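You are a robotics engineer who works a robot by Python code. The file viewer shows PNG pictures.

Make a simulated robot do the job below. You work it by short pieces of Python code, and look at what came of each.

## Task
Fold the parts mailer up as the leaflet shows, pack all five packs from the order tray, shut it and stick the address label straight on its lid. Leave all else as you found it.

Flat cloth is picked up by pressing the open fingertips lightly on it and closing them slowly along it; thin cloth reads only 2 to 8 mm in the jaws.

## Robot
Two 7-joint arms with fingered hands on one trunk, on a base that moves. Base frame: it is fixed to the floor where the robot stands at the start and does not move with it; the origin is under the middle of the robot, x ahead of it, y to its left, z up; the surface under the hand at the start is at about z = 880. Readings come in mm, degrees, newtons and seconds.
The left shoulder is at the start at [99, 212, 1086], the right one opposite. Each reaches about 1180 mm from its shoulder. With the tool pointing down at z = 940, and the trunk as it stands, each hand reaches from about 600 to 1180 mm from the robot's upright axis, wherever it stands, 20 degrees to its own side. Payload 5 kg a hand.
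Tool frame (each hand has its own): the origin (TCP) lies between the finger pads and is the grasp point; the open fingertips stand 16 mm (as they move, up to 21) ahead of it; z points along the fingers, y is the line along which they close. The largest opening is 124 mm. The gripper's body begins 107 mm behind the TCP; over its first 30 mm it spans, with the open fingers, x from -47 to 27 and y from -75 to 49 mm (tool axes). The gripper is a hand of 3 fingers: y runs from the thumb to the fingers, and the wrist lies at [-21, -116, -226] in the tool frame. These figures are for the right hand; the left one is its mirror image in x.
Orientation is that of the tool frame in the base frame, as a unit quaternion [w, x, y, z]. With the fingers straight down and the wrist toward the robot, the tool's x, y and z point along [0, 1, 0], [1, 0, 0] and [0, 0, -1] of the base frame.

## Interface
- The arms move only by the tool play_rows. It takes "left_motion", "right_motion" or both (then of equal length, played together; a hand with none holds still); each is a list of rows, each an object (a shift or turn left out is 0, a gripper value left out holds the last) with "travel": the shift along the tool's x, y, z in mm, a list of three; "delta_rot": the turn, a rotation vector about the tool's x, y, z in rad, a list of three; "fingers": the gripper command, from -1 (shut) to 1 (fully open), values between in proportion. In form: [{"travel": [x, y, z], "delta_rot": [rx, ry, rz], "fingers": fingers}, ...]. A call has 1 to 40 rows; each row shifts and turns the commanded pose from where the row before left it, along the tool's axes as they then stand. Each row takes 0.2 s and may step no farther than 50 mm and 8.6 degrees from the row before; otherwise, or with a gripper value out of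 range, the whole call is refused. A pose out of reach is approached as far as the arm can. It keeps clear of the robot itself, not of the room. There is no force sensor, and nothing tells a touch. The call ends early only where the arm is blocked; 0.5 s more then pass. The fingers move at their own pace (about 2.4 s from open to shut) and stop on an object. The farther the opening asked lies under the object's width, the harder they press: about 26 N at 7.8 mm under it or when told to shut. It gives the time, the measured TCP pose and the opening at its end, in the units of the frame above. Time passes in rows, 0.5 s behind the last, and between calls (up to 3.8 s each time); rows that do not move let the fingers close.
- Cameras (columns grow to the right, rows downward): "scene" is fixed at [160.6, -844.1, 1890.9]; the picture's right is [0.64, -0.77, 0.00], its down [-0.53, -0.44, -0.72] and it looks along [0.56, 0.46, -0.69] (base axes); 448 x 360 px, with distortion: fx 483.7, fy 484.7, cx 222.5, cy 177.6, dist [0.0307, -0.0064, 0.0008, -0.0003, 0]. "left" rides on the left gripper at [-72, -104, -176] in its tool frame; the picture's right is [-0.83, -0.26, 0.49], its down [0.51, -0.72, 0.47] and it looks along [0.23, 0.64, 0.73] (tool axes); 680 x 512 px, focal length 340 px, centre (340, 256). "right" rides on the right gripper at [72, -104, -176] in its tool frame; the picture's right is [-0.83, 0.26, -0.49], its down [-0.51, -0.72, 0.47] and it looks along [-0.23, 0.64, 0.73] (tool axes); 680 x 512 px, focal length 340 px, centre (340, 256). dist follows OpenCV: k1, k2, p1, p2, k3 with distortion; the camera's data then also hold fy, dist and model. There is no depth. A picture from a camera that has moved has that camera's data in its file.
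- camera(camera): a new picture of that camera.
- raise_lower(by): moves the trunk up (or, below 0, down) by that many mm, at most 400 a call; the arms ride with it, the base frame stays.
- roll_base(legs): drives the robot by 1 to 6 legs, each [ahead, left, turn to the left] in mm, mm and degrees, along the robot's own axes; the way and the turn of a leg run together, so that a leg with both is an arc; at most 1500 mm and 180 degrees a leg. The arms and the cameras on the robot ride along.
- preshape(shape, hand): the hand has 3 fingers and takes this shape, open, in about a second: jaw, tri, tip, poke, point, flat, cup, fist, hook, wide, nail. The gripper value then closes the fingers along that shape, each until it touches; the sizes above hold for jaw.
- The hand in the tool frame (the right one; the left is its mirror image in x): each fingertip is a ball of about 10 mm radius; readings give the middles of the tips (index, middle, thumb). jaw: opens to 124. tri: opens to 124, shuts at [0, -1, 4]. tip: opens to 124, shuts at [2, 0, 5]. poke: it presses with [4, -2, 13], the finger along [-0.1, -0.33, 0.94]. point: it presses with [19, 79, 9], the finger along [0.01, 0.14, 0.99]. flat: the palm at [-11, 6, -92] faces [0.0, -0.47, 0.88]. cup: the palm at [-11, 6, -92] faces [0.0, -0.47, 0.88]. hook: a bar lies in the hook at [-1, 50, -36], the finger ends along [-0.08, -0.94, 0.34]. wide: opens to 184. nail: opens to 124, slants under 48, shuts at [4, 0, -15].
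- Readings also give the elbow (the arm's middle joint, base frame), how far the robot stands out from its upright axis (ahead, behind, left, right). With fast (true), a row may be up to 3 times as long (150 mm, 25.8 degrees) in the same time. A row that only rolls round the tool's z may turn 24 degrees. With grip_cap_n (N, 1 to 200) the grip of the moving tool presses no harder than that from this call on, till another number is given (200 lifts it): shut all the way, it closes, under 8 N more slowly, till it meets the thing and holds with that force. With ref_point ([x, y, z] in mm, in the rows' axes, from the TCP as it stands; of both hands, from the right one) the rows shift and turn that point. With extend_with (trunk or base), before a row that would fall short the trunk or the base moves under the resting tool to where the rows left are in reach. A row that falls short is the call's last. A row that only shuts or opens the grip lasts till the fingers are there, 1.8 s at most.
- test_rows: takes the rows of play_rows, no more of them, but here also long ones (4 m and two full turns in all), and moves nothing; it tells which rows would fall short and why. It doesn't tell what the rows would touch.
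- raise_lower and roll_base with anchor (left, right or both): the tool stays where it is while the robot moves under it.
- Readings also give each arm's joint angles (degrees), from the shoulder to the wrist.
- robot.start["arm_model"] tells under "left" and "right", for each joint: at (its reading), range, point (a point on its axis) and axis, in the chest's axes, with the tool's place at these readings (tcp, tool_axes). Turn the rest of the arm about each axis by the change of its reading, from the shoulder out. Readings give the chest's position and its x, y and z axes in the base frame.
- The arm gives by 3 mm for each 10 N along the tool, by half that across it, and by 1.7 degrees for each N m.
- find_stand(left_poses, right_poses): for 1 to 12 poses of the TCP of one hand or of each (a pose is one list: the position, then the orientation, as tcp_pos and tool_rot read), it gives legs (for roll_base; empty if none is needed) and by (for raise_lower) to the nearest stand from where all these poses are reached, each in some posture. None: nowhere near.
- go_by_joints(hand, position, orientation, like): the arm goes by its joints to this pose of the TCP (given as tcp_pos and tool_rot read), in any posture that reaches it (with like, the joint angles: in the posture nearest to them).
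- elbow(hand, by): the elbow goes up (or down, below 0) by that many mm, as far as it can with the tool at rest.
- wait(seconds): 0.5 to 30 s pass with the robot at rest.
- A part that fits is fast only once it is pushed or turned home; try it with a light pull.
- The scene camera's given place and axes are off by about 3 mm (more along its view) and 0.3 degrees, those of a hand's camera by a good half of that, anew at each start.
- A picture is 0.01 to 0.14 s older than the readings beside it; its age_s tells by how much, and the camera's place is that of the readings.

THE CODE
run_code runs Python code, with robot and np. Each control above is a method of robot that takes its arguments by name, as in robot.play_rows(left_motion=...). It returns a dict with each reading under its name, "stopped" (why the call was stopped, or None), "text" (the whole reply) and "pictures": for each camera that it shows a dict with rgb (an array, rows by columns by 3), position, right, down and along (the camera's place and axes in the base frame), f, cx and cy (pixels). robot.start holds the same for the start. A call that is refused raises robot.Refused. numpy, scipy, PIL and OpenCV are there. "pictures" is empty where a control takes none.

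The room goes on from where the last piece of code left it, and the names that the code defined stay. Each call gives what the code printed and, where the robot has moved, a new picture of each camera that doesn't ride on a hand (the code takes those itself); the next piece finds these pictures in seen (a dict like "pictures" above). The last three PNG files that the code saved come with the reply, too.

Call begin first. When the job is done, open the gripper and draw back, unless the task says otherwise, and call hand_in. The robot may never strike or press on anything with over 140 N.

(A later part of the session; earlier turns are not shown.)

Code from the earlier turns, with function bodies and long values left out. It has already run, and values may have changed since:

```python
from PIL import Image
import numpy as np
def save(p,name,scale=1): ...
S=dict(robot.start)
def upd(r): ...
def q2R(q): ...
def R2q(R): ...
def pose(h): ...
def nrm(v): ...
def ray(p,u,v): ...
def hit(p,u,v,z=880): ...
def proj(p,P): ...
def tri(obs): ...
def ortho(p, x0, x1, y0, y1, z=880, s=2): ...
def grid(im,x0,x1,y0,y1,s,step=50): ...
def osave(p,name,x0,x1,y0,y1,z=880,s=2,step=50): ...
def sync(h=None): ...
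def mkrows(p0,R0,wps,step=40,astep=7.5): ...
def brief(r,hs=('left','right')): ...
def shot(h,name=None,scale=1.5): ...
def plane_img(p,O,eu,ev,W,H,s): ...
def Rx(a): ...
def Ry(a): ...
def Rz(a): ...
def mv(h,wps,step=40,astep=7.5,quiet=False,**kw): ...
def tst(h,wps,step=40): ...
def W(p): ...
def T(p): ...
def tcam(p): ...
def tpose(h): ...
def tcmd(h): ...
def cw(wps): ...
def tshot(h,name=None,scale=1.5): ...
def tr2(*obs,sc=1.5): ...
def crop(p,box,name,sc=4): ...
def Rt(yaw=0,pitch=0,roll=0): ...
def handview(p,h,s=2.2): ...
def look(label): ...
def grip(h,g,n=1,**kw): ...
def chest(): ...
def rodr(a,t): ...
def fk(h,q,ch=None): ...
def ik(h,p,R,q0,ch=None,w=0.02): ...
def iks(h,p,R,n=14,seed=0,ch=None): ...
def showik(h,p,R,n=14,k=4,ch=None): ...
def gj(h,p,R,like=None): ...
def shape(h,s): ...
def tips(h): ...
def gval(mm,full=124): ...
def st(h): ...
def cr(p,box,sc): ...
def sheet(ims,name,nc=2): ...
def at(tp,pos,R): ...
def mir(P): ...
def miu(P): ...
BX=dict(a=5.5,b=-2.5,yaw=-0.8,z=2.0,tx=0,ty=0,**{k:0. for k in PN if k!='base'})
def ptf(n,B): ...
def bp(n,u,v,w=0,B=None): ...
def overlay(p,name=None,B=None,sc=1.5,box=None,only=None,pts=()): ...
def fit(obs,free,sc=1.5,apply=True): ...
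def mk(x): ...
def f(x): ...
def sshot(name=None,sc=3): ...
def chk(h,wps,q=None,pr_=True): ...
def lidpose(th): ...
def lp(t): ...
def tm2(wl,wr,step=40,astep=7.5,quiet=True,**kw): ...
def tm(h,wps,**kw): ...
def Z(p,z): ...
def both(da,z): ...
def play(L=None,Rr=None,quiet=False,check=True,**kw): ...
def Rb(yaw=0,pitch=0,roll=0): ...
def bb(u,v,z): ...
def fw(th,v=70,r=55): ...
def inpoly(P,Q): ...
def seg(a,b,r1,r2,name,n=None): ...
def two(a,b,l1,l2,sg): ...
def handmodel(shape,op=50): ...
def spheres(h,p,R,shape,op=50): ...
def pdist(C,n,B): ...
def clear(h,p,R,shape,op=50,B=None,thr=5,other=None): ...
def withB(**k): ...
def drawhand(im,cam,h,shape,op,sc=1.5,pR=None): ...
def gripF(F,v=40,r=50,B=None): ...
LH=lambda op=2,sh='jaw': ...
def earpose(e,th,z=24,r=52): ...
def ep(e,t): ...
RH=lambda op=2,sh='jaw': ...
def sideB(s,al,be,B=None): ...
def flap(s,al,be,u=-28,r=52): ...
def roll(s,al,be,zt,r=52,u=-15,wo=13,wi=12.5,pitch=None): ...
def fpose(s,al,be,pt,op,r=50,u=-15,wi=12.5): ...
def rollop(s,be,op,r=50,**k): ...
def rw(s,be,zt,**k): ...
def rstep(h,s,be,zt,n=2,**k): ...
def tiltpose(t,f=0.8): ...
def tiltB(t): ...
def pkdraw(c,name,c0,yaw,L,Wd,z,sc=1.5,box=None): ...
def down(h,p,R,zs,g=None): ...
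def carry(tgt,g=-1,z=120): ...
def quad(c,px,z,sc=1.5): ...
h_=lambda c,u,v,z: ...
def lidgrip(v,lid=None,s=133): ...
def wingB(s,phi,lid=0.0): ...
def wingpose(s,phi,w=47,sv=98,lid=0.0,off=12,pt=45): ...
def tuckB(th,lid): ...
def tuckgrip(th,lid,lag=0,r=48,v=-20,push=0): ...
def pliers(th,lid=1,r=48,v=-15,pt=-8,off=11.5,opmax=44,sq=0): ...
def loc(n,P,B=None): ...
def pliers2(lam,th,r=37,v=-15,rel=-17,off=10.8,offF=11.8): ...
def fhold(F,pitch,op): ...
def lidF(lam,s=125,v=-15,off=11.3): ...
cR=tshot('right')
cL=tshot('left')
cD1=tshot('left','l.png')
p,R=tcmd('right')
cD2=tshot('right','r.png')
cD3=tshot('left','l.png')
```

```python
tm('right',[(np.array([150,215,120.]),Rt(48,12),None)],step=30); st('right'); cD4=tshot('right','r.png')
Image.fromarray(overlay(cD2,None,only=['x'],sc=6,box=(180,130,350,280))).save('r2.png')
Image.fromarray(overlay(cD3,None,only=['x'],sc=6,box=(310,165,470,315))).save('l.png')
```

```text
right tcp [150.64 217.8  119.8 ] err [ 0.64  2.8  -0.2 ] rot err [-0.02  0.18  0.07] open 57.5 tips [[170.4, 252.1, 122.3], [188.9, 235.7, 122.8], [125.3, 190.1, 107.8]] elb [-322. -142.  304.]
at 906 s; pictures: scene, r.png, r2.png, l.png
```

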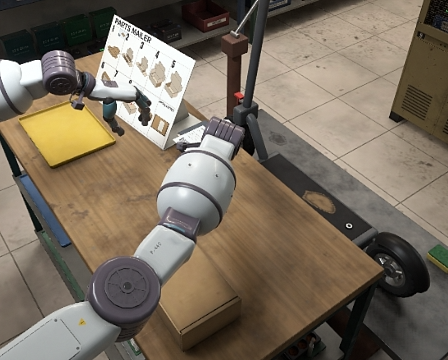

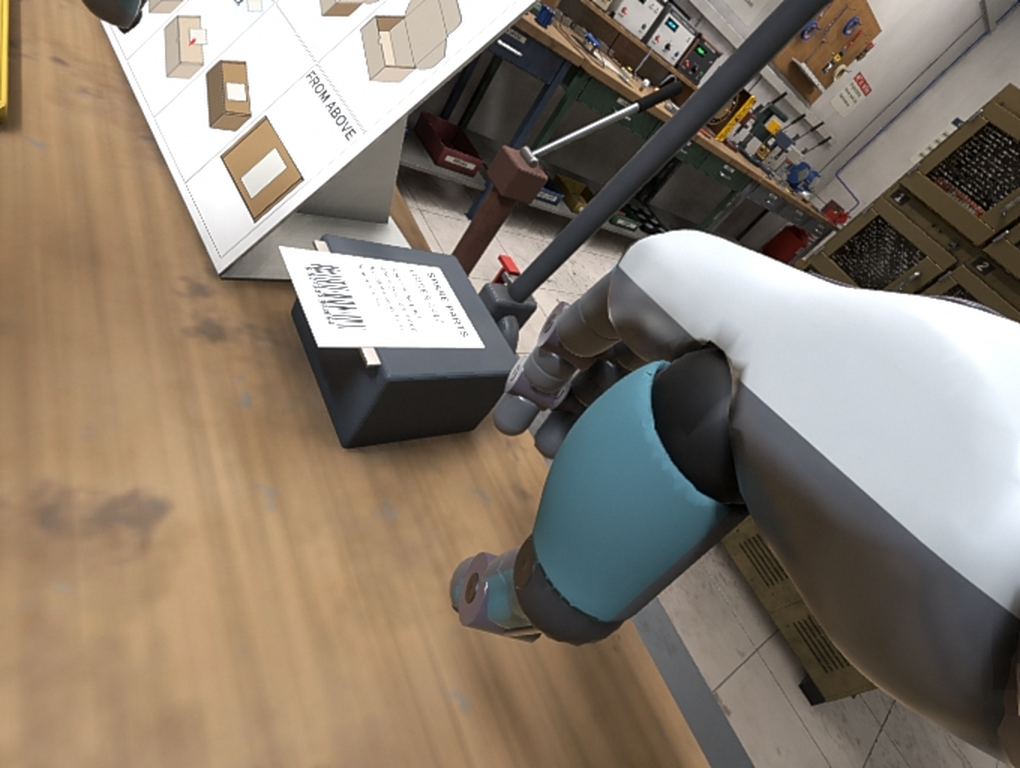

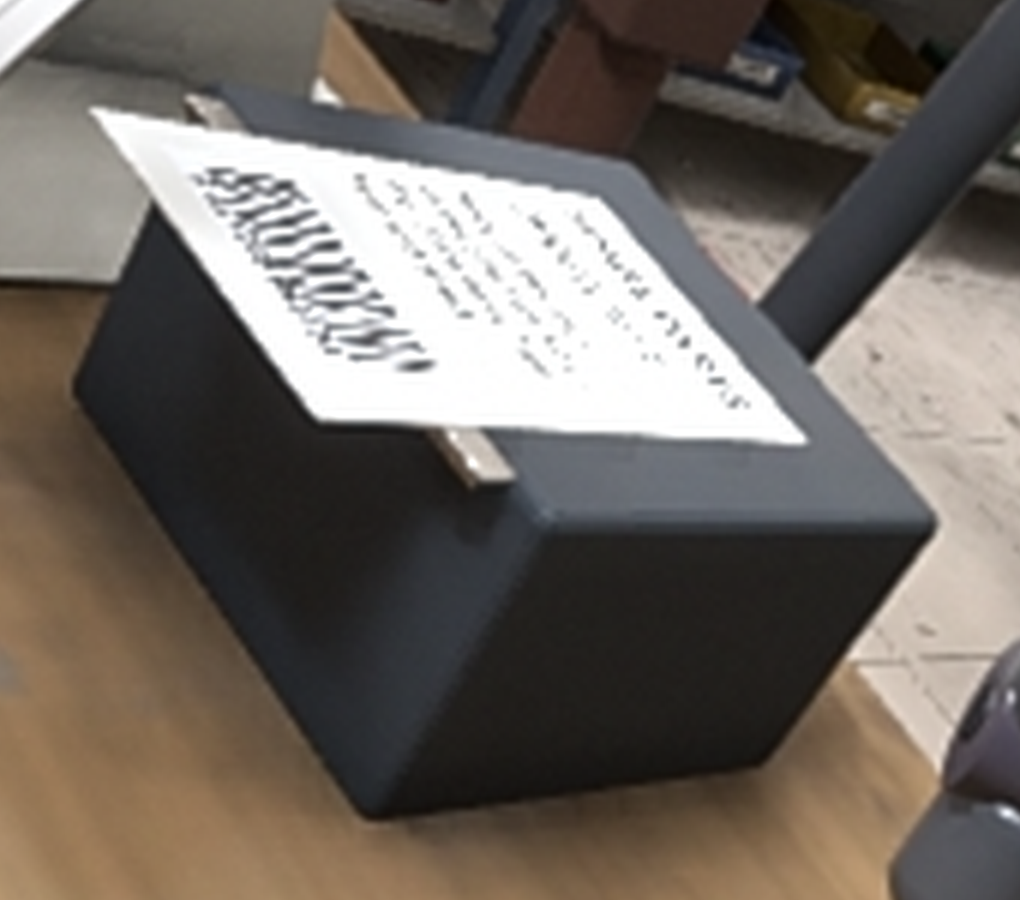

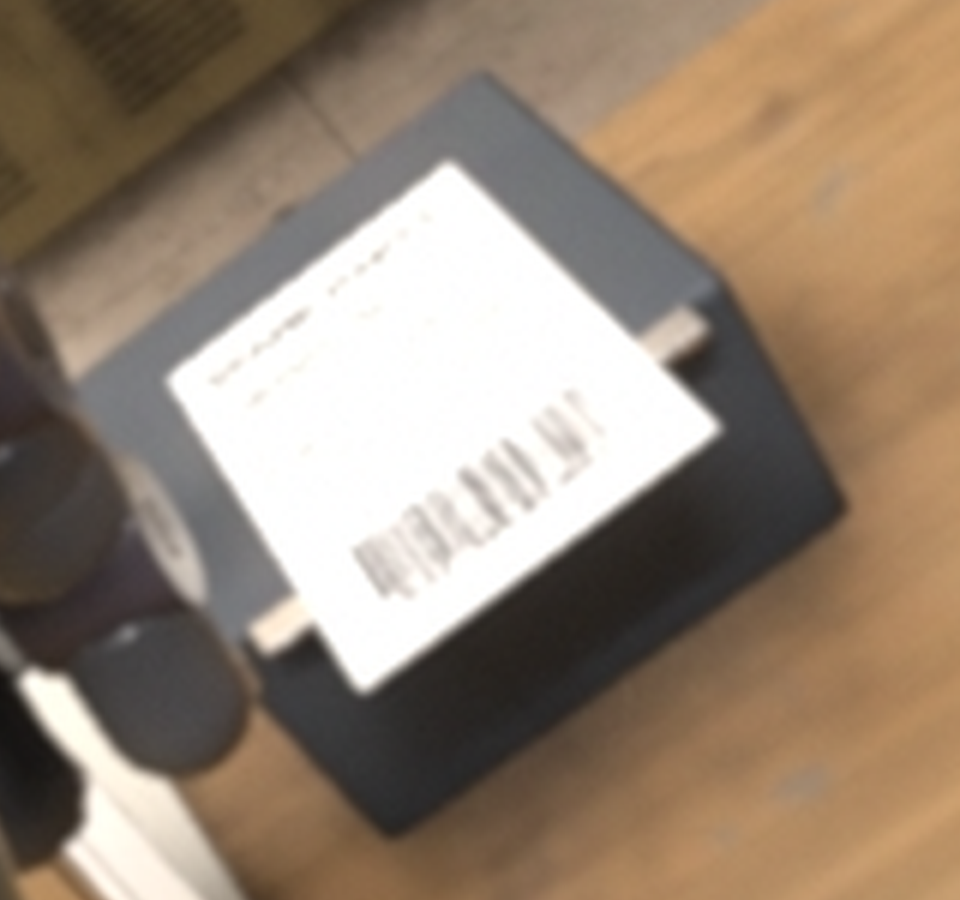

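```python
c2=lambda u,v:(cD2,(u/6+180)*1.5,(v/6+130)*1.5); c3=lambda u,v:(cD3,(u/6+310)*1.5,(v/6+165)*1.5)
LB={'NL':[c2(91,109),c3(364,695),(cD4,279,246),(cD1,503,467)],'NR':[c2(319,420),c3(723,428),(cD4,317,347),(cD1,596,384)],'FR':[c2(809,442),c3(449,160),(cD4,485,348),(cD1,513,309)],'FL':[c2(595,197),c3(166,381),(cD4,440,268)],
'barL':[c2(186,99),c3(266,656),(cD4,314,241)],'barR':[c2(476,484),c3(710,328),(cD4,367,366)],'botR':[c2(368,820),c3(848,508),(cD4,345,448)],'botL':[c2(73,388),c3(394,838),(cD4,291,311)],'topR':[c2(545,515),c3(722,280),(cD4,385,380)]}
LP={}
for k,v in LB.items(): LP[k],e=tr2(*v); print(k,LP[k],e)
e1=(LP['FL']-LP['NL']+LP['FR']-LP['NR'])/2; e2=(LP['NL']-LP['NR']+LP['FL']-LP['FR'])/2
print(np.linalg.norm(e1),np.degrees(np.arctan2(e1[1],e1[0])),np.degrees(np.arcsin(e1[2]/np.linalg.norm(e1))),np.linalg.norm(e2),np.degrees(np.arctan2(e2[1],e2[0])))
Image.fromarray(overlay(cD4,None,only=['x'],sc=6,box=(175,145,355,305))).save('r.png')
```

```text
NL [115.48 410.04  74.88] [0.5, 0.9, 1.2, 0.9]
NR [116.32 332.87  75.24] [0.6, 1.5, 1.7, 0.6]
FR [231.39 335.41  75.73] [0.8, 2.4, 1.8, 0.1]
FL [230.39 413.28  75.04] [1.1, 2.0, 1.3]
barL [139.88 422.61  73.09] [0.6, 1.7, 1.2]
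barR [140.95 321.92  73.12] [0.6, 1.9, 1.4]
botR [151.63 313.67   1.48] [0.9, 2.0, 1.2]
botL [147.62 429.74   2.87] [1.0, 2.2, 1.2]
topR [149.43 313.72  73.04] [0.4, 2.3, 2.6]
115.0248853224266 1.4407391035020742 0.1607516140924755 77.52718885644424 90.67653787410063
at 906 s; pictures: r.png
```

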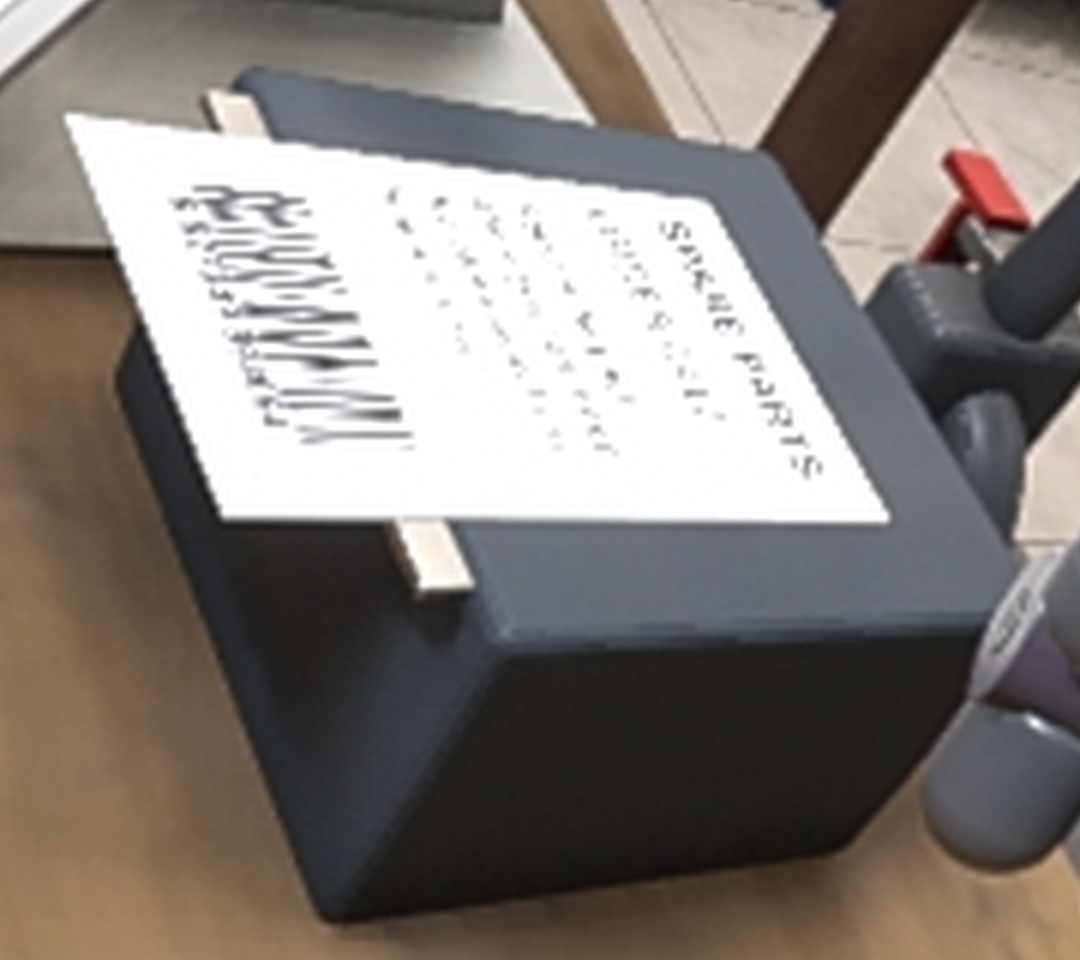

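```python
RL=Rt(1.2,62); PL=np.array([130.5,371.9,75.2]); pL=at([0,-0.5,4.3],PL,RL)
print(pL,clear('left',pL,RL,'jaw',30,thr=30))
tm('right',[(np.array([40,130,150.]),Rt(40,15),None)],step=30)
print(tst('left',cw([(np.array([-20,372,130.]),Rt(1.2,45)),(pL+[-70,0,10],RL),(pL,RL)]))['text'][:100])
print(np.round(S['left_joint angles']))
```

```text
[126.94 371.83  77.66] wrist-table:20
every row is in reach
left fingertips at the last pose, as now bent (base frame): [[973.0, -50.0, 987.0], [978.0, -28.0, 986.0], [940.0, -35.0, 925.0]]
every row is in reach
left fingertips at the last pose, as now bent (base frame): [[973.0, -50.0, 98
[ 97.  65. -59.  92.  67. -56.  19.]
at 908 s; pictures: scene
```

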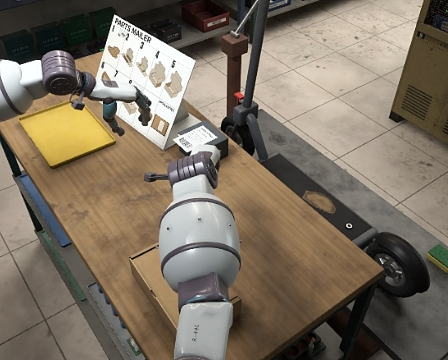

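```python
tm('left',[(np.array([-20,372,140.]),Rt(1.2,40),gval(30)),(pL+[-70,0,30],RL,gval(30))],step=25); st('left'); print(np.round(S['left_joint angles']))
cL=tshot('left','l.png'); cR=tshot('right','r.png'); sshot('s.png')
```

```text
left tcp [ 57.13 370.79 107.5 ] err [ 0.19 -1.04 -0.16] rot err [-0.14  0.21  0.  ] open 32.0 tips [[72.6, 363.6, 126.4], [72.8, 386.6, 125.8], [47.7, 370.6, 83.2]] elb [-604.  562.  102.]
[ 58.  53. -36.  97. -43. -29.  99.]
at 910 s; pictures: scene, l.png, r.png, s.png
```

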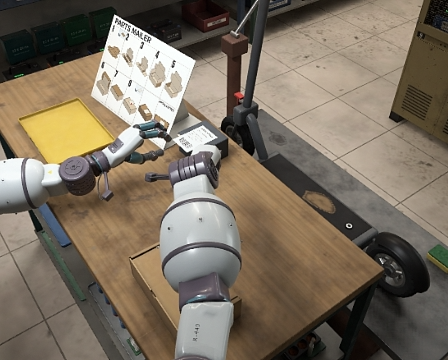

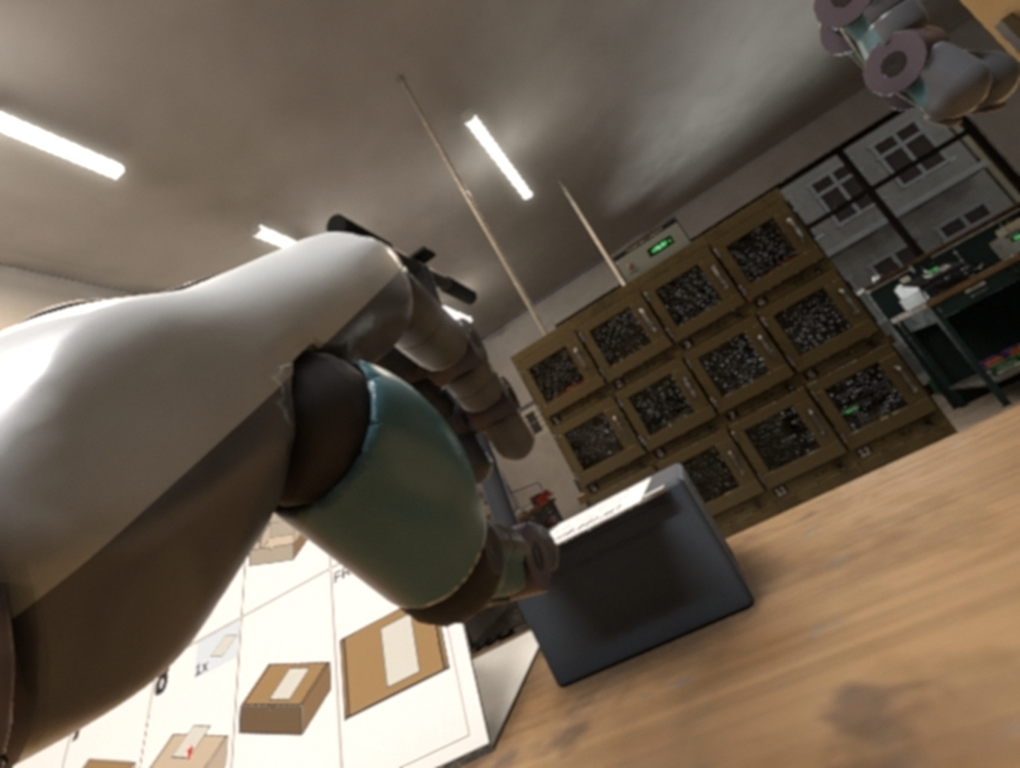

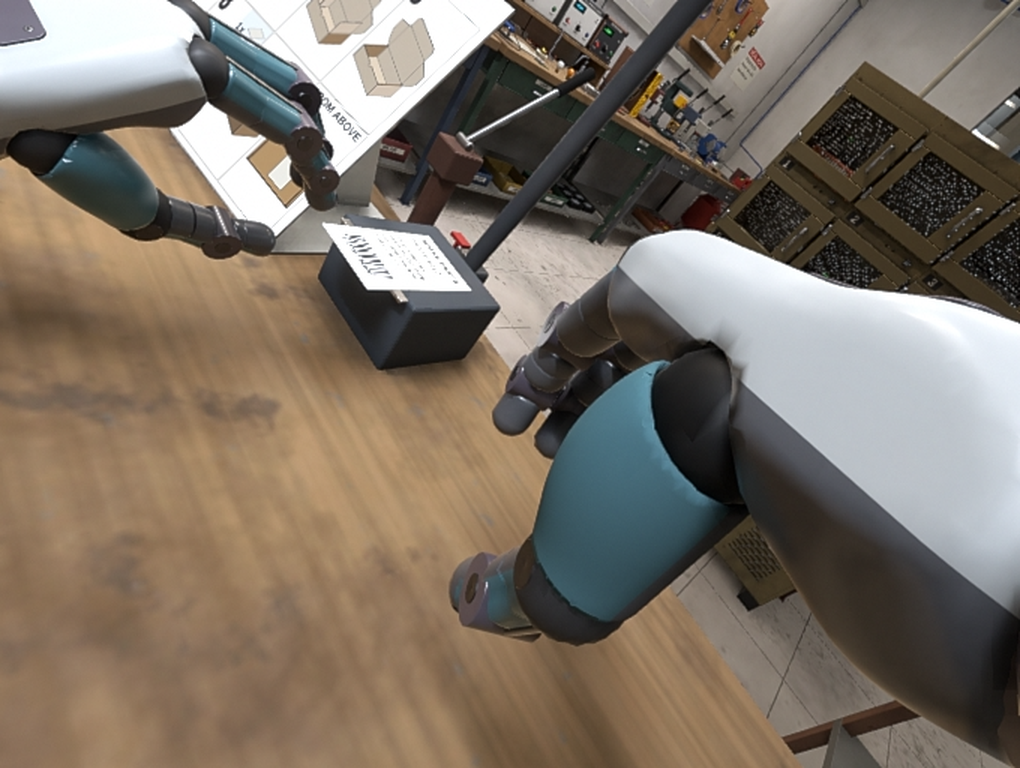

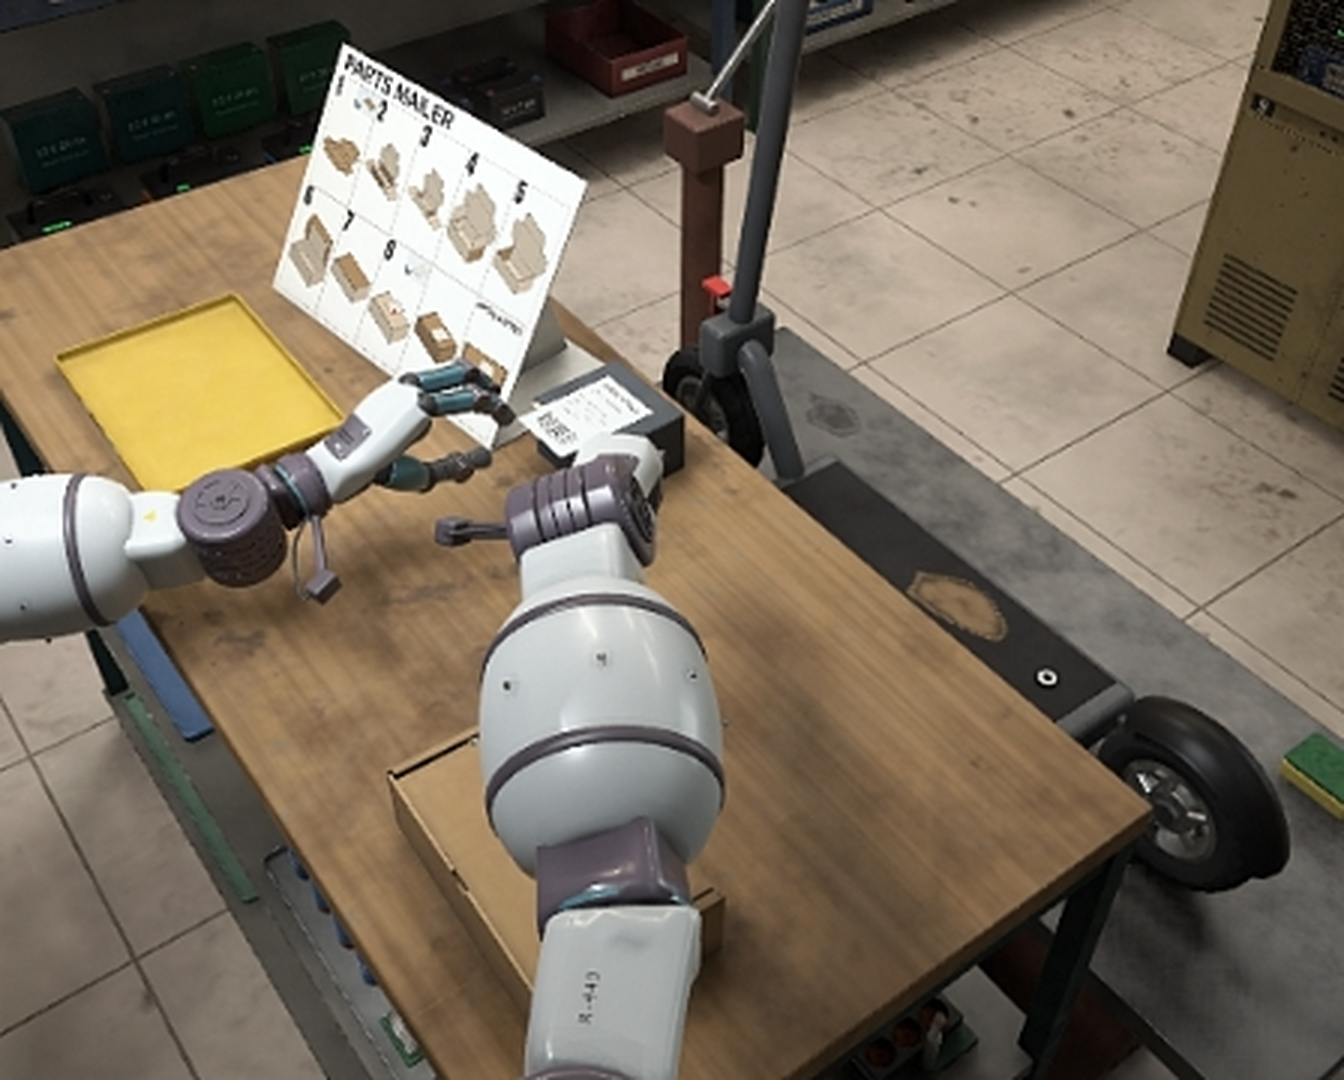

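```python
RL=Rt(1.2,57); pL=at([0,-0.5,4.3],PL,RL)
tm('left',[(pL+[-70,0,30],RL,None)],step=25)
r=upd(robot.elbow(hand='left',by=220)); print(r['stopped']); st('left'); print(np.round(S['left_joint angles']))
tm('left',[(pL+[-45,0,12],RL,None)],step=12); st('left'); print(np.round(S['left_joint angles']))
J=fk('left',np.array(S['left_joint angles']),chest())[2]; print(np.round(J))
sshot('s.png')
```

```text
None
left tcp [ 58.1  370.19 107.5 ] err [ 0.93 -1.64 -0.46] rot err [-0.02 -0.07 -0.1 ] open 32.0 tips [[75.1, 362.9, 125.1], [75.2, 385.9, 124.5], [46.7, 370.1, 84.0]] elb [-519.  596.  354.]
[ 122.   61. -123.   98.  -37.  -50.  134.]
left tcp [ 81.87 372.22  90.6 ] err [-0.3   0.39  0.64] rot err [0.06 0.13 0.05] open 32.0 tips [[98.9, 365.0, 108.1], [99.0, 388.0, 107.5], [70.4, 372.1, 67.2]] elb [-502.  582.  332.]
[ 117.   58. -119.   93.  -39.  -48.  136.]
[[-786.  113.  353.]
 [-785.  196.  353.]
 [-709.  318.  353.]
 [-503.  584.  334.]
 [-383.  542.  264.]
 [-170.  389.  117.]
 [-115.  390.  121.]]
at 915 s; pictures: scene, s.png
```

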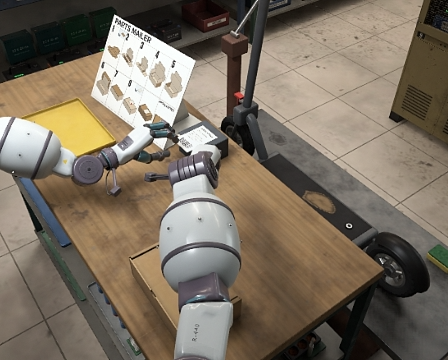

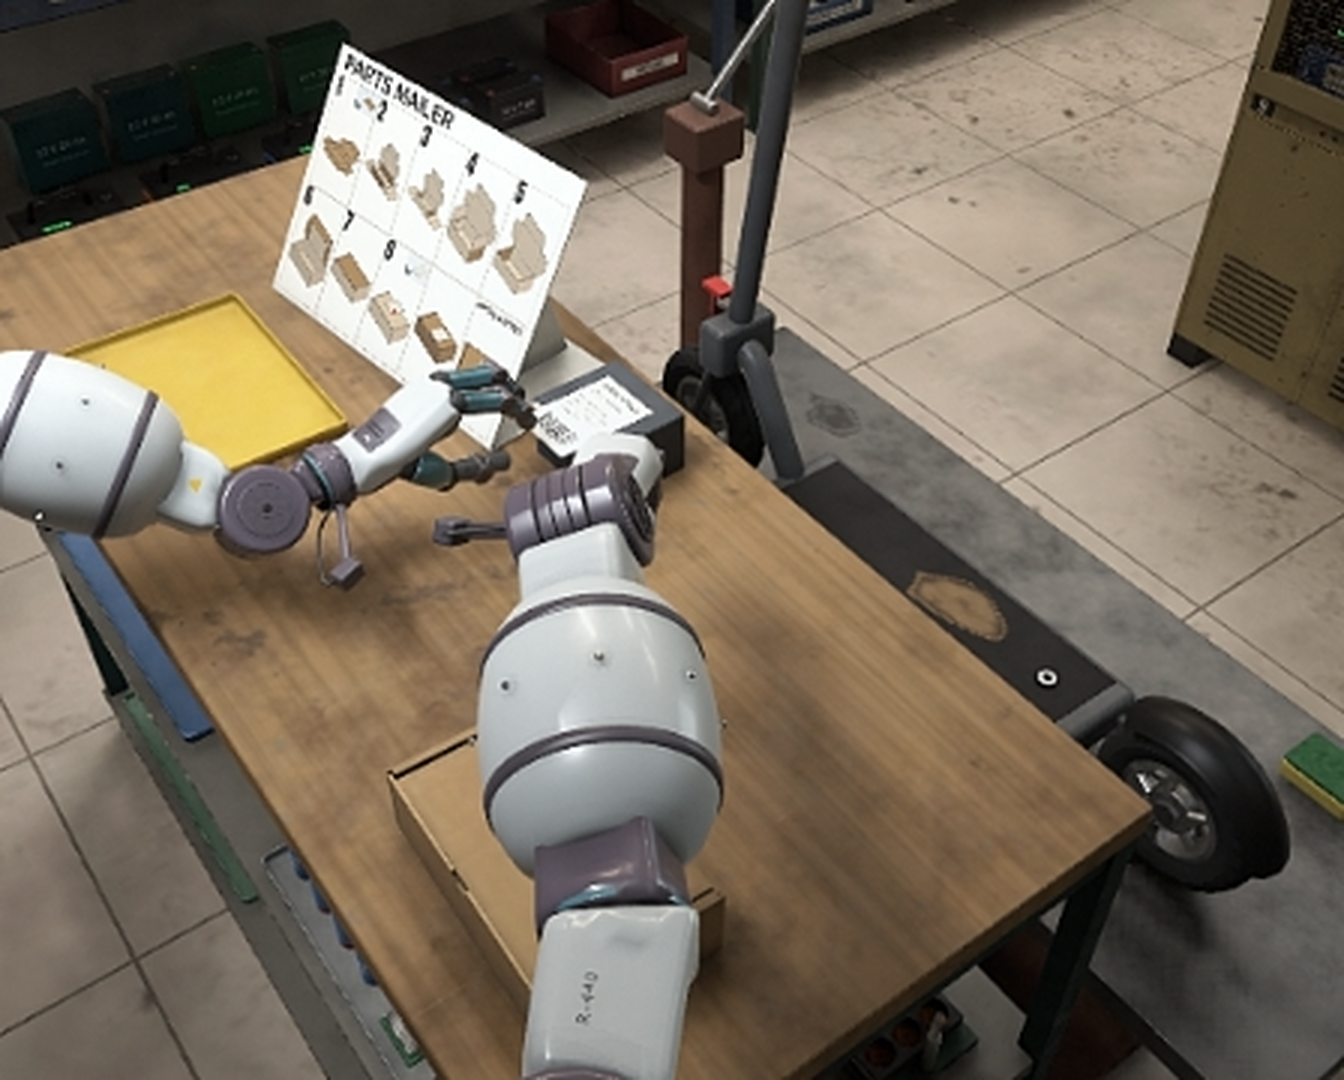

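```python
RL=Rt(1.2,60); pL=at([0,-0.5,4.3],PL,RL)
tm('left',[(pL+[-35,0,0],RL,None),(pL,RL,None)],step=10); st('left'); print(np.round(fk('left',np.array(S['left_joint angles']),chest())[2][5]))
cL=tshot('left'); overlay(cL,'l.png',only=['x'],sc=3,box=(250,220,570,480),pts=[LP[k] for k in ('NR','FR','barR')])
cR=tshot('right'); overlay(cR,'r.png',only=['x'],sc=5,box=(150,70,350,260),pts=[LP[k] for k in ('NR','FR','NL','barR')])
```

```text
left tcp [125.22 370.96  78.5 ] err [-1.81 -0.87  0.72] rot err [-0.14 -0.   -0.16] open 32.0 tips [[141.3, 363.7, 96.9], [141.5, 386.7, 96.3], [115.0, 370.8, 54.5]] elb [-469.  555.  315.]
[-126.  388.   91.]
at 916 s; pictures: scene, l.png, r.png
```

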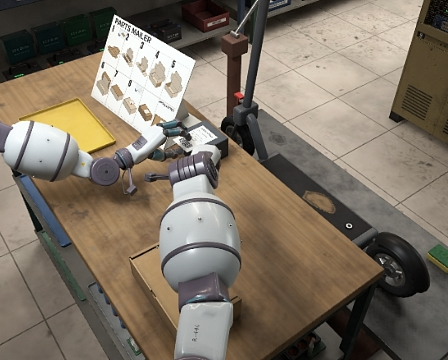

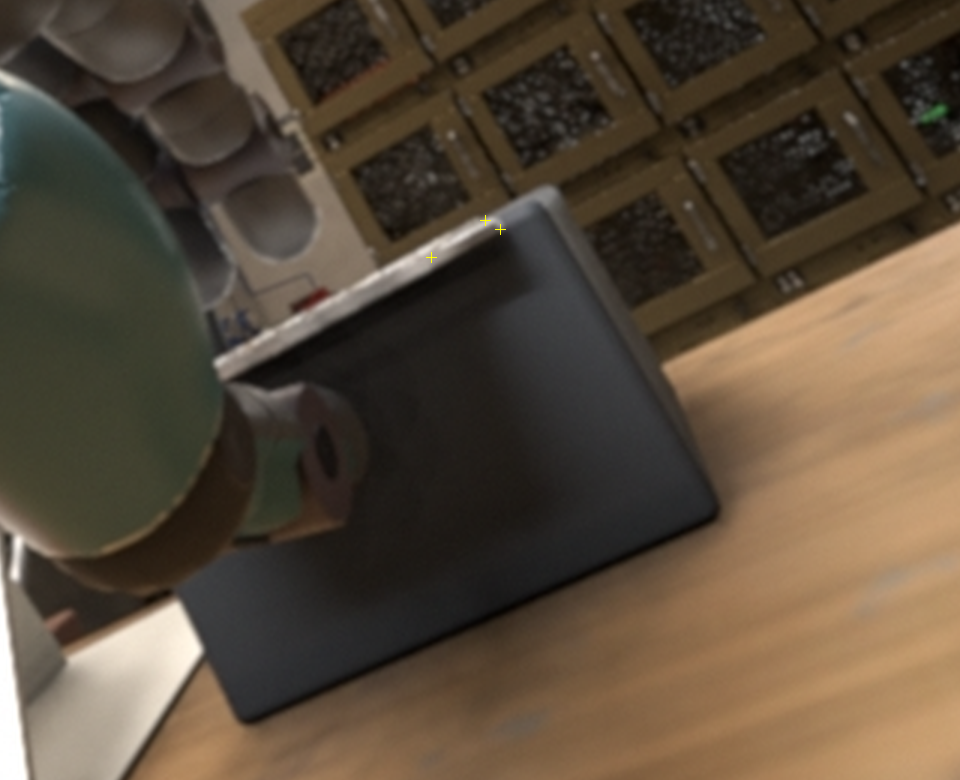

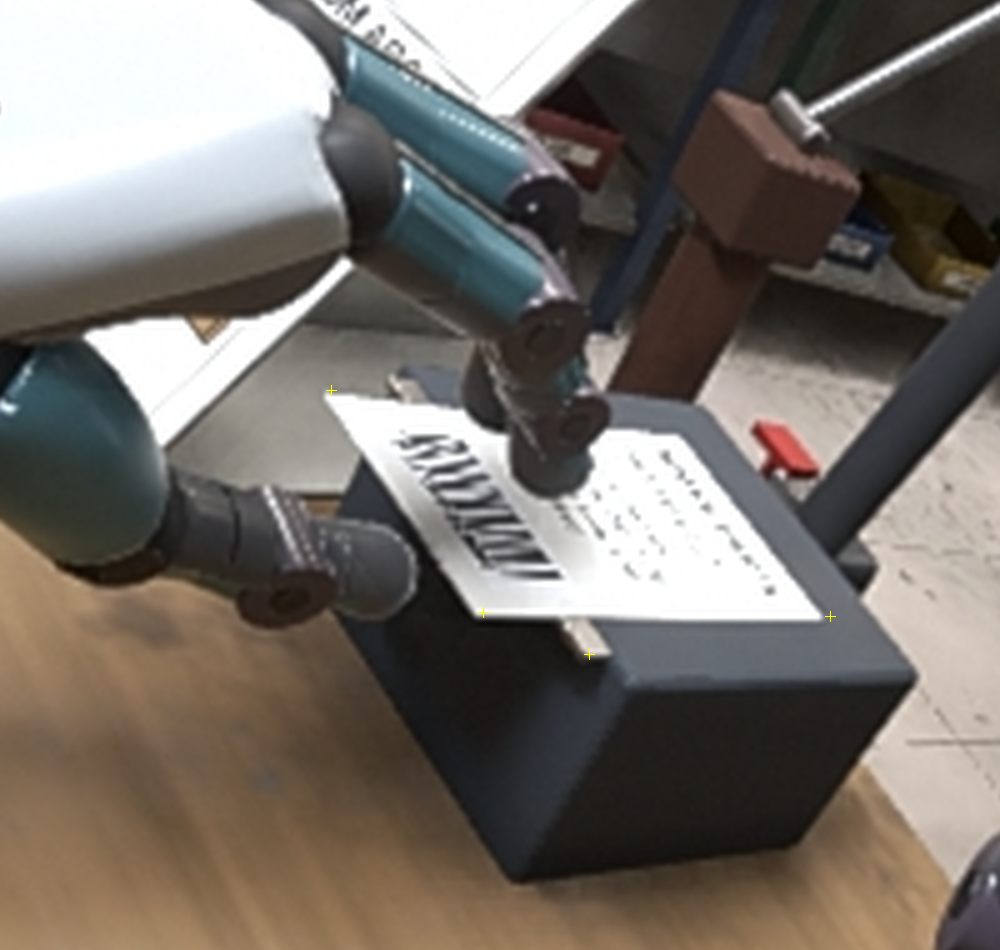

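```python
pL2=pL+[4,0.8,-0.3]
tm('left',[(pL2,RL,None,2)],step=10)
grip('left',gval(8),3,grip_cap_n=14); st('left')
grip('left',-1,3); st('left')
cL=tshot('left'); overlay(cL,'l.png',only=['x'],sc=3,box=(250,220,570,480),pts=[LP[k] for k in ('NR','FR','barR')])
cR=tshot('right'); overlay(cR,'r.png',only=['x'],sc=5,box=(150,70,350,260),pts=[LP[k] for k in ('NR','FR','NL','barR')])
```

```text
left tcp [132.38 372.85  78.9 ] err [1.35 0.23 1.42] rot err [-0.14 -0.   -0.16] open 9.3 tips [[140.1, 364.8, 85.9], [141.3, 389.1, 86.5], [127.8, 372.7, 68.2]] elb [-465.  552.  315.]
left tcp [130.53 372.83  79.8 ] err [-0.49  0.2   2.32] rot err [ 0.03 -0.28  0.09] open 8.4 tips [[138.3, 364.2, 86.5], [139.4, 389.1, 87.5], [126.6, 372.7, 70.2]] elb [-465.  552.  315.]
at 920 s; pictures: scene, l.png, r.png
```

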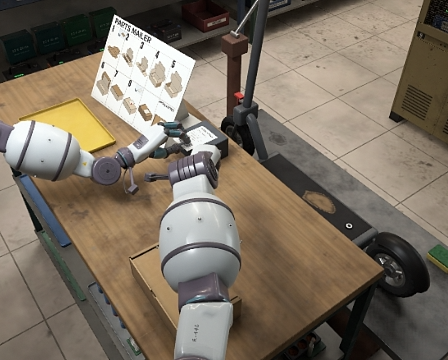

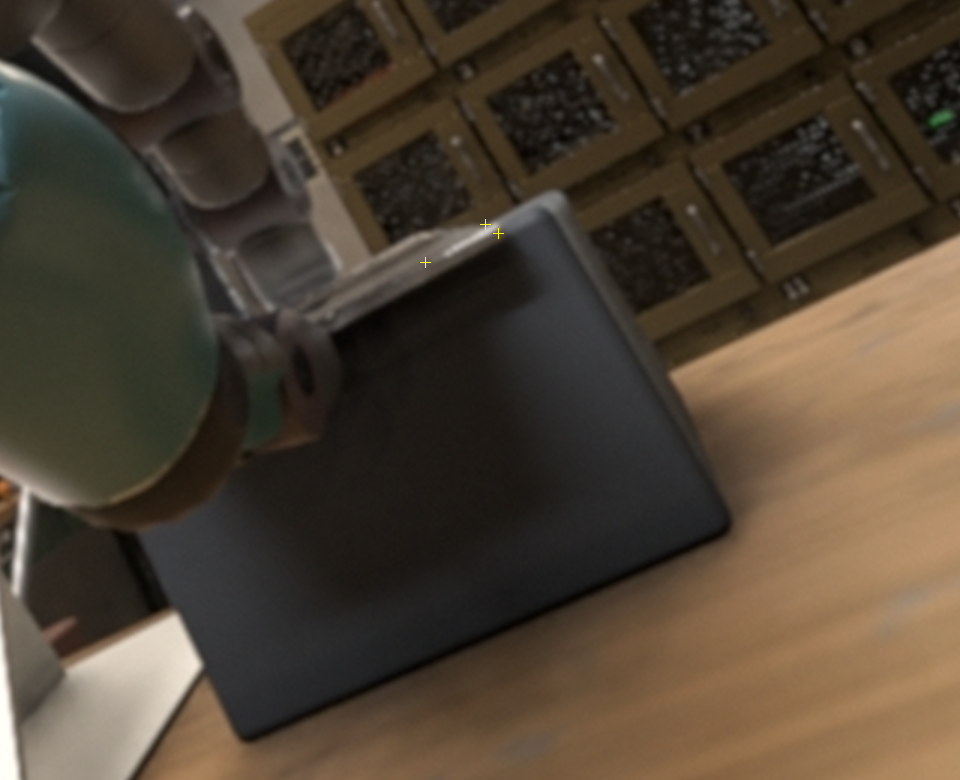

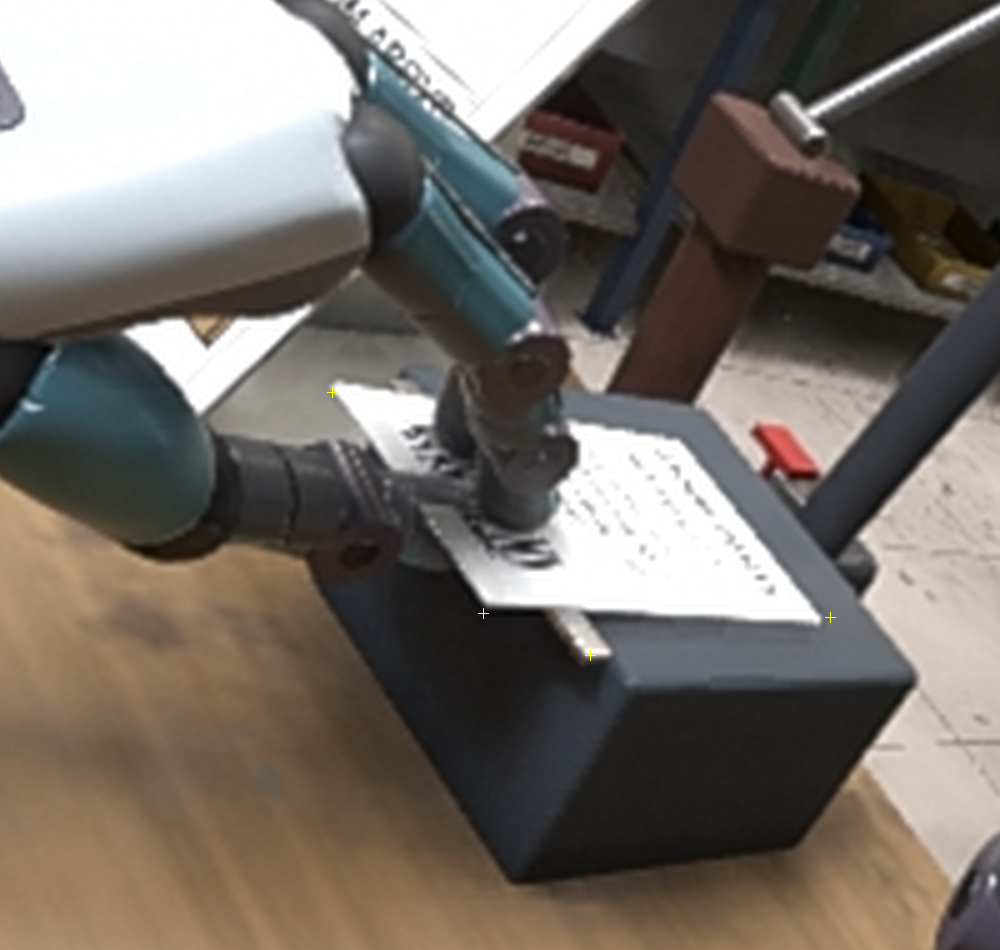

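```python
def arc(t): return pL2+np.array([100*(1-np.cos(np.radians(t))),0,100*np.sin(np.radians(t))])
tm('left',[(arc(t),RL,-1) for t in (5,10,15,20)],step=5); st('left')
cR=tshot('right'); overlay(cR,'r2.png',only=['x'],sc=5,box=(150,50,350,260),pts=[LP[k] for k in ('NR','FR','NL','barR','botR')])
tm('left',[(arc(t),RL,-1) for t in (25,30)]+[(arc(30)+[-5,0,20],RL,-1)],step=5); st('left')
cR=tshot('right'); overlay(cR,'r.png',only=['x'],sc=5,box=(150,30,350,260),pts=[LP[k] for k in ('NR','FR','NL','barR','botR')])
cL=tshot('left','l.png')
```

```text
left tcp [137.98 371.3  111.9 ] err [ 0.93 -1.33  0.21] rot err [-0.08  0.01  0.06] open 7.5 tips [[145.7, 362.7, 118.6], [145.9, 387.5, 118.6], [135.6, 369.9, 104.6]] elb [-473.  557.  329.]
left tcp [139.3  371.82 147.8 ] err [-0.12 -0.81  0.32] rot err [-0.11  0.22  0.06] open 7.0 tips [[147.0, 363.8, 153.3], [145.9, 387.2, 154.1], [136.9, 370.5, 140.5]] elb [-475.  561.  347.]
at 925 s; pictures: scene, r2.png, r.png, l.png
```

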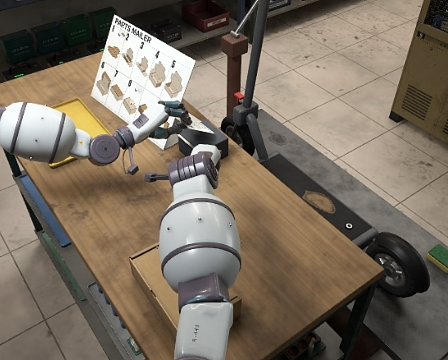

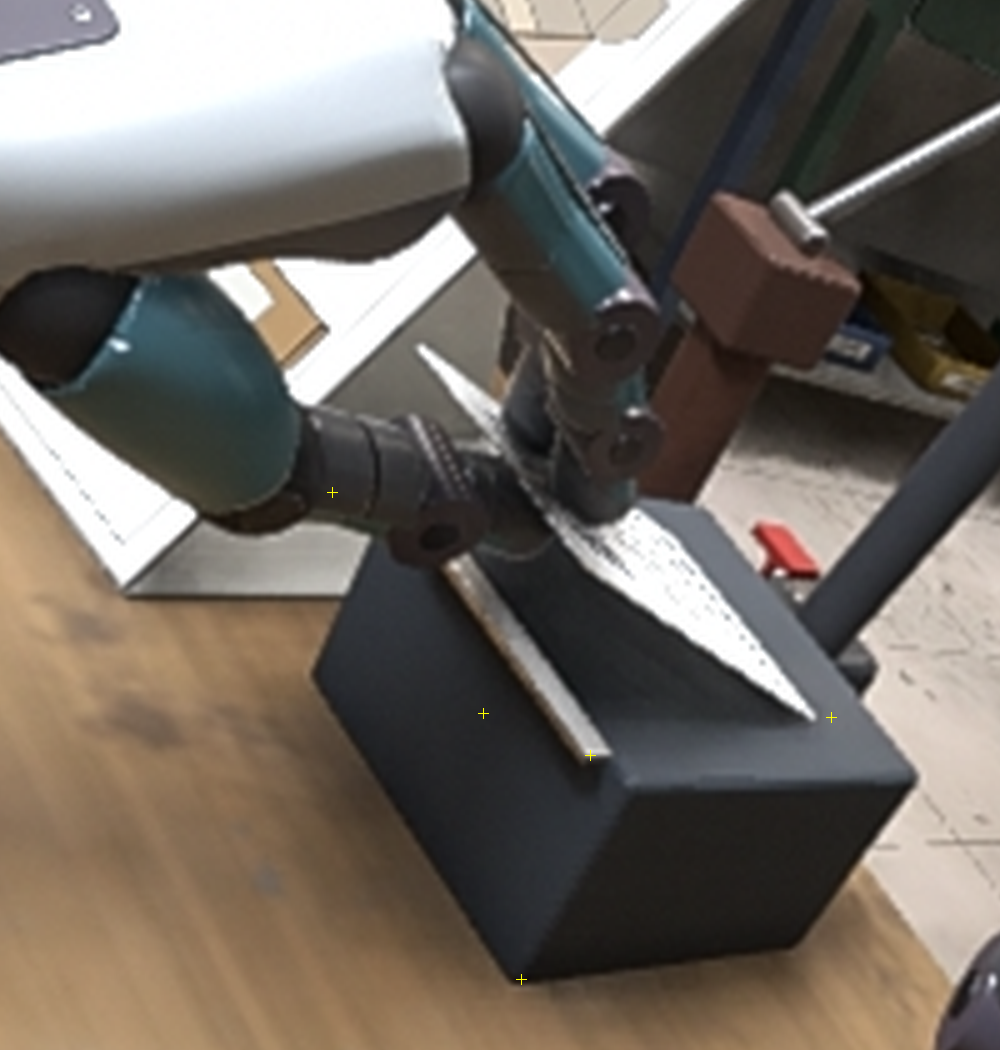

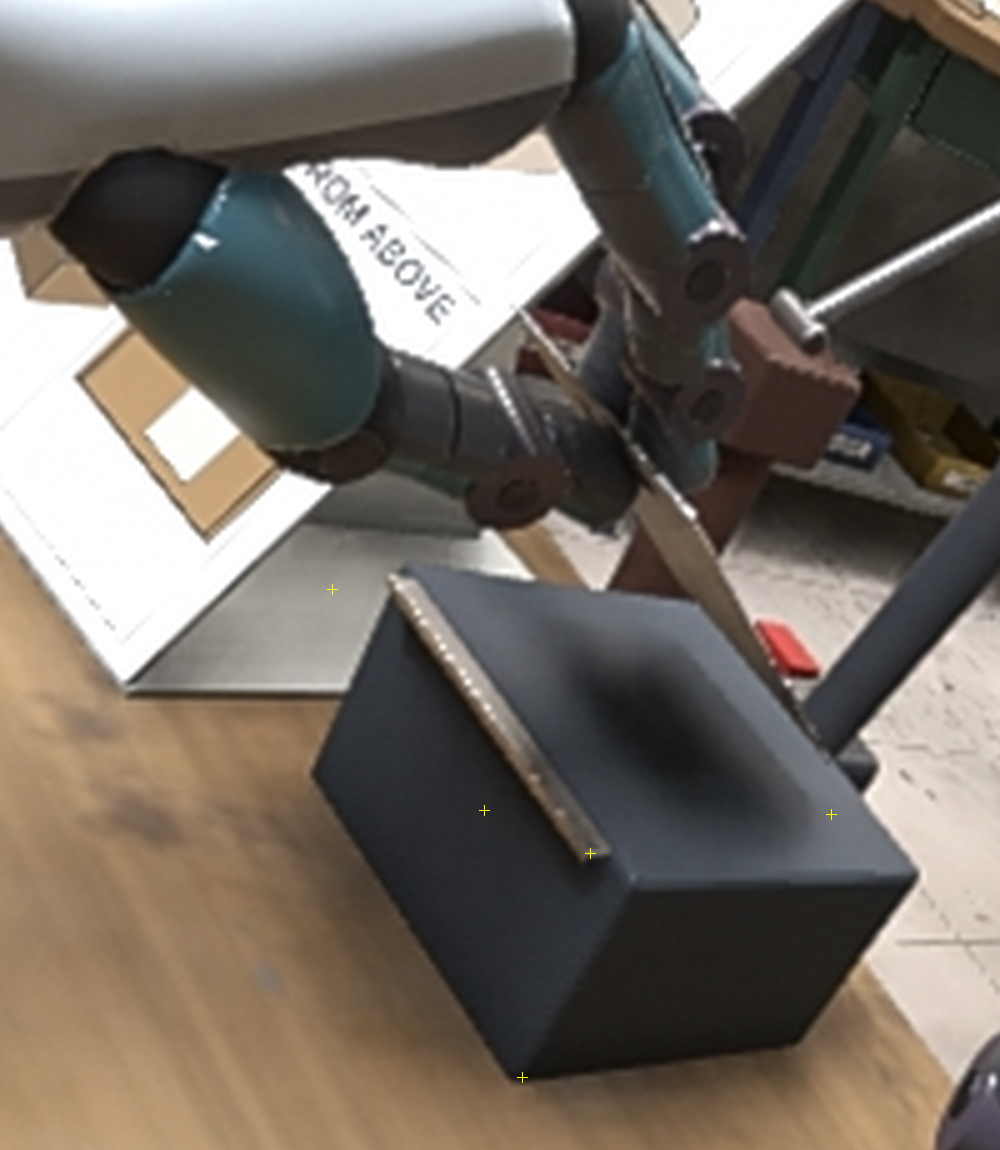

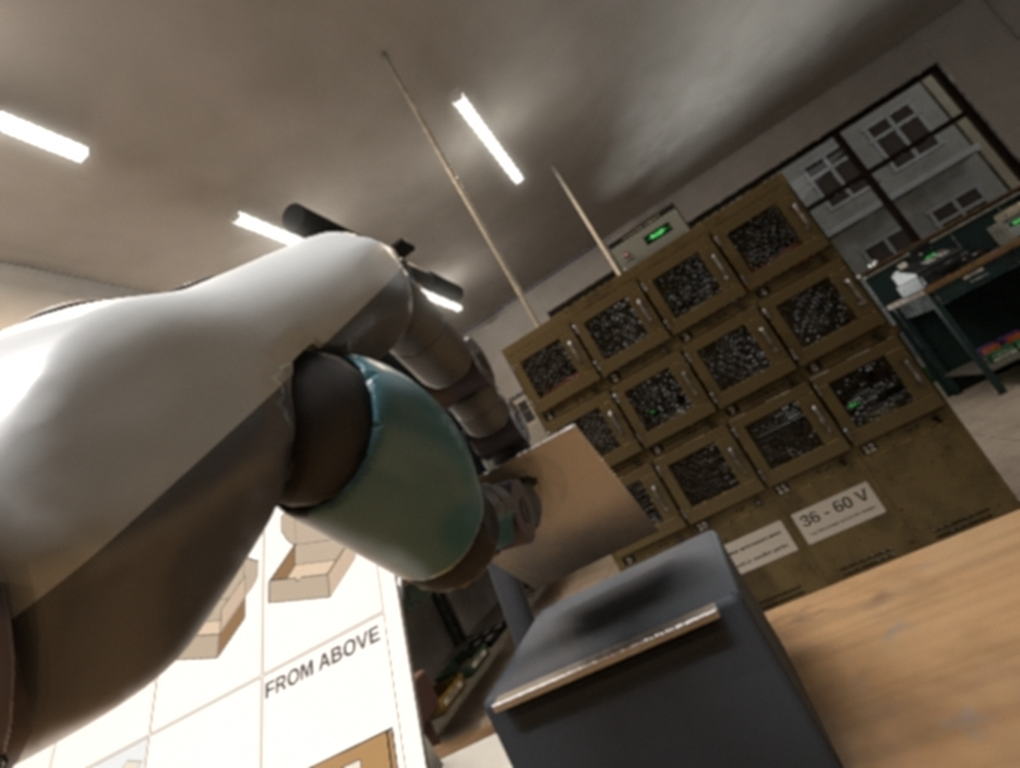

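```python
p,R=tcmd('left'); tm('left',[(p+[-60,0,35],R,-1)],step=15)
tm('right',[(np.array([-60,-60,180.]),Rt(45,15),None),(np.array([-95,-190,150.]),Rt(55,10),None)],step=30); st('right')
cRb=tshot('right'); overlay(cRb,'r.png',only=['F','sL','sR','lid'])
way=[(np.array([-60,300,200.]),Rt(0,62),-1),(np.array([-150,120,200.]),Rt(-2,66),-1),(np.array([-180,-42,170.]),Rt(-2.8,70),-1)]
print(tst('left',cw(way+[(np.array([-175,-42,112.]),Rt(-2.8,72),-1)]))['text'][:200])
tm('left',way[:2],step=20); st('left'); print(np.round(S['left_joint angles']))
cL=tshot('left','l.png'); cR=tshot('right','r2.png')
```

```text
right tcp [ -95.02 -191.39  150.5 ] err [-0.02 -1.39  0.5 ] rot err [-0.12  0.33  0.12] open 57.5 tips [[-79.6, -154.9, 151.6], [-59.2, -168.8, 152.0], [-117.0, -222.3, 139.9]] elb [-506. -609.  313.]
every row is in reach
left fingertips at the last pose, as now bent (base frame): [[570.0, -381.0, 1000.0], [576.0, -359.0, 1000.0], [565.0, -371.0, 985.0]]
every row is in reach
left fingertips at the last pose, as now bent (base frame): [[570.0, -381.0, 1000.0], [576.0, -359.0, 1000.0], [565.0, -371.0, 985.0]]
left tcp [-149.72  119.98  202.  ] err [ 0.28 -0.02  2.  ] rot err [-0.06  0.15  0.45] open 6.4 tips [[-144.3, 110.6, 209.2], [-143.1, 135.0, 209.0], [-152.4, 120.3, 193.7]] elb [-470.  557.  342.]
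[ 118.   53. -117.  135.  -34.  -88.  110.]
at 934 s; pictures: scene, r.png, l.png, r2.png
```

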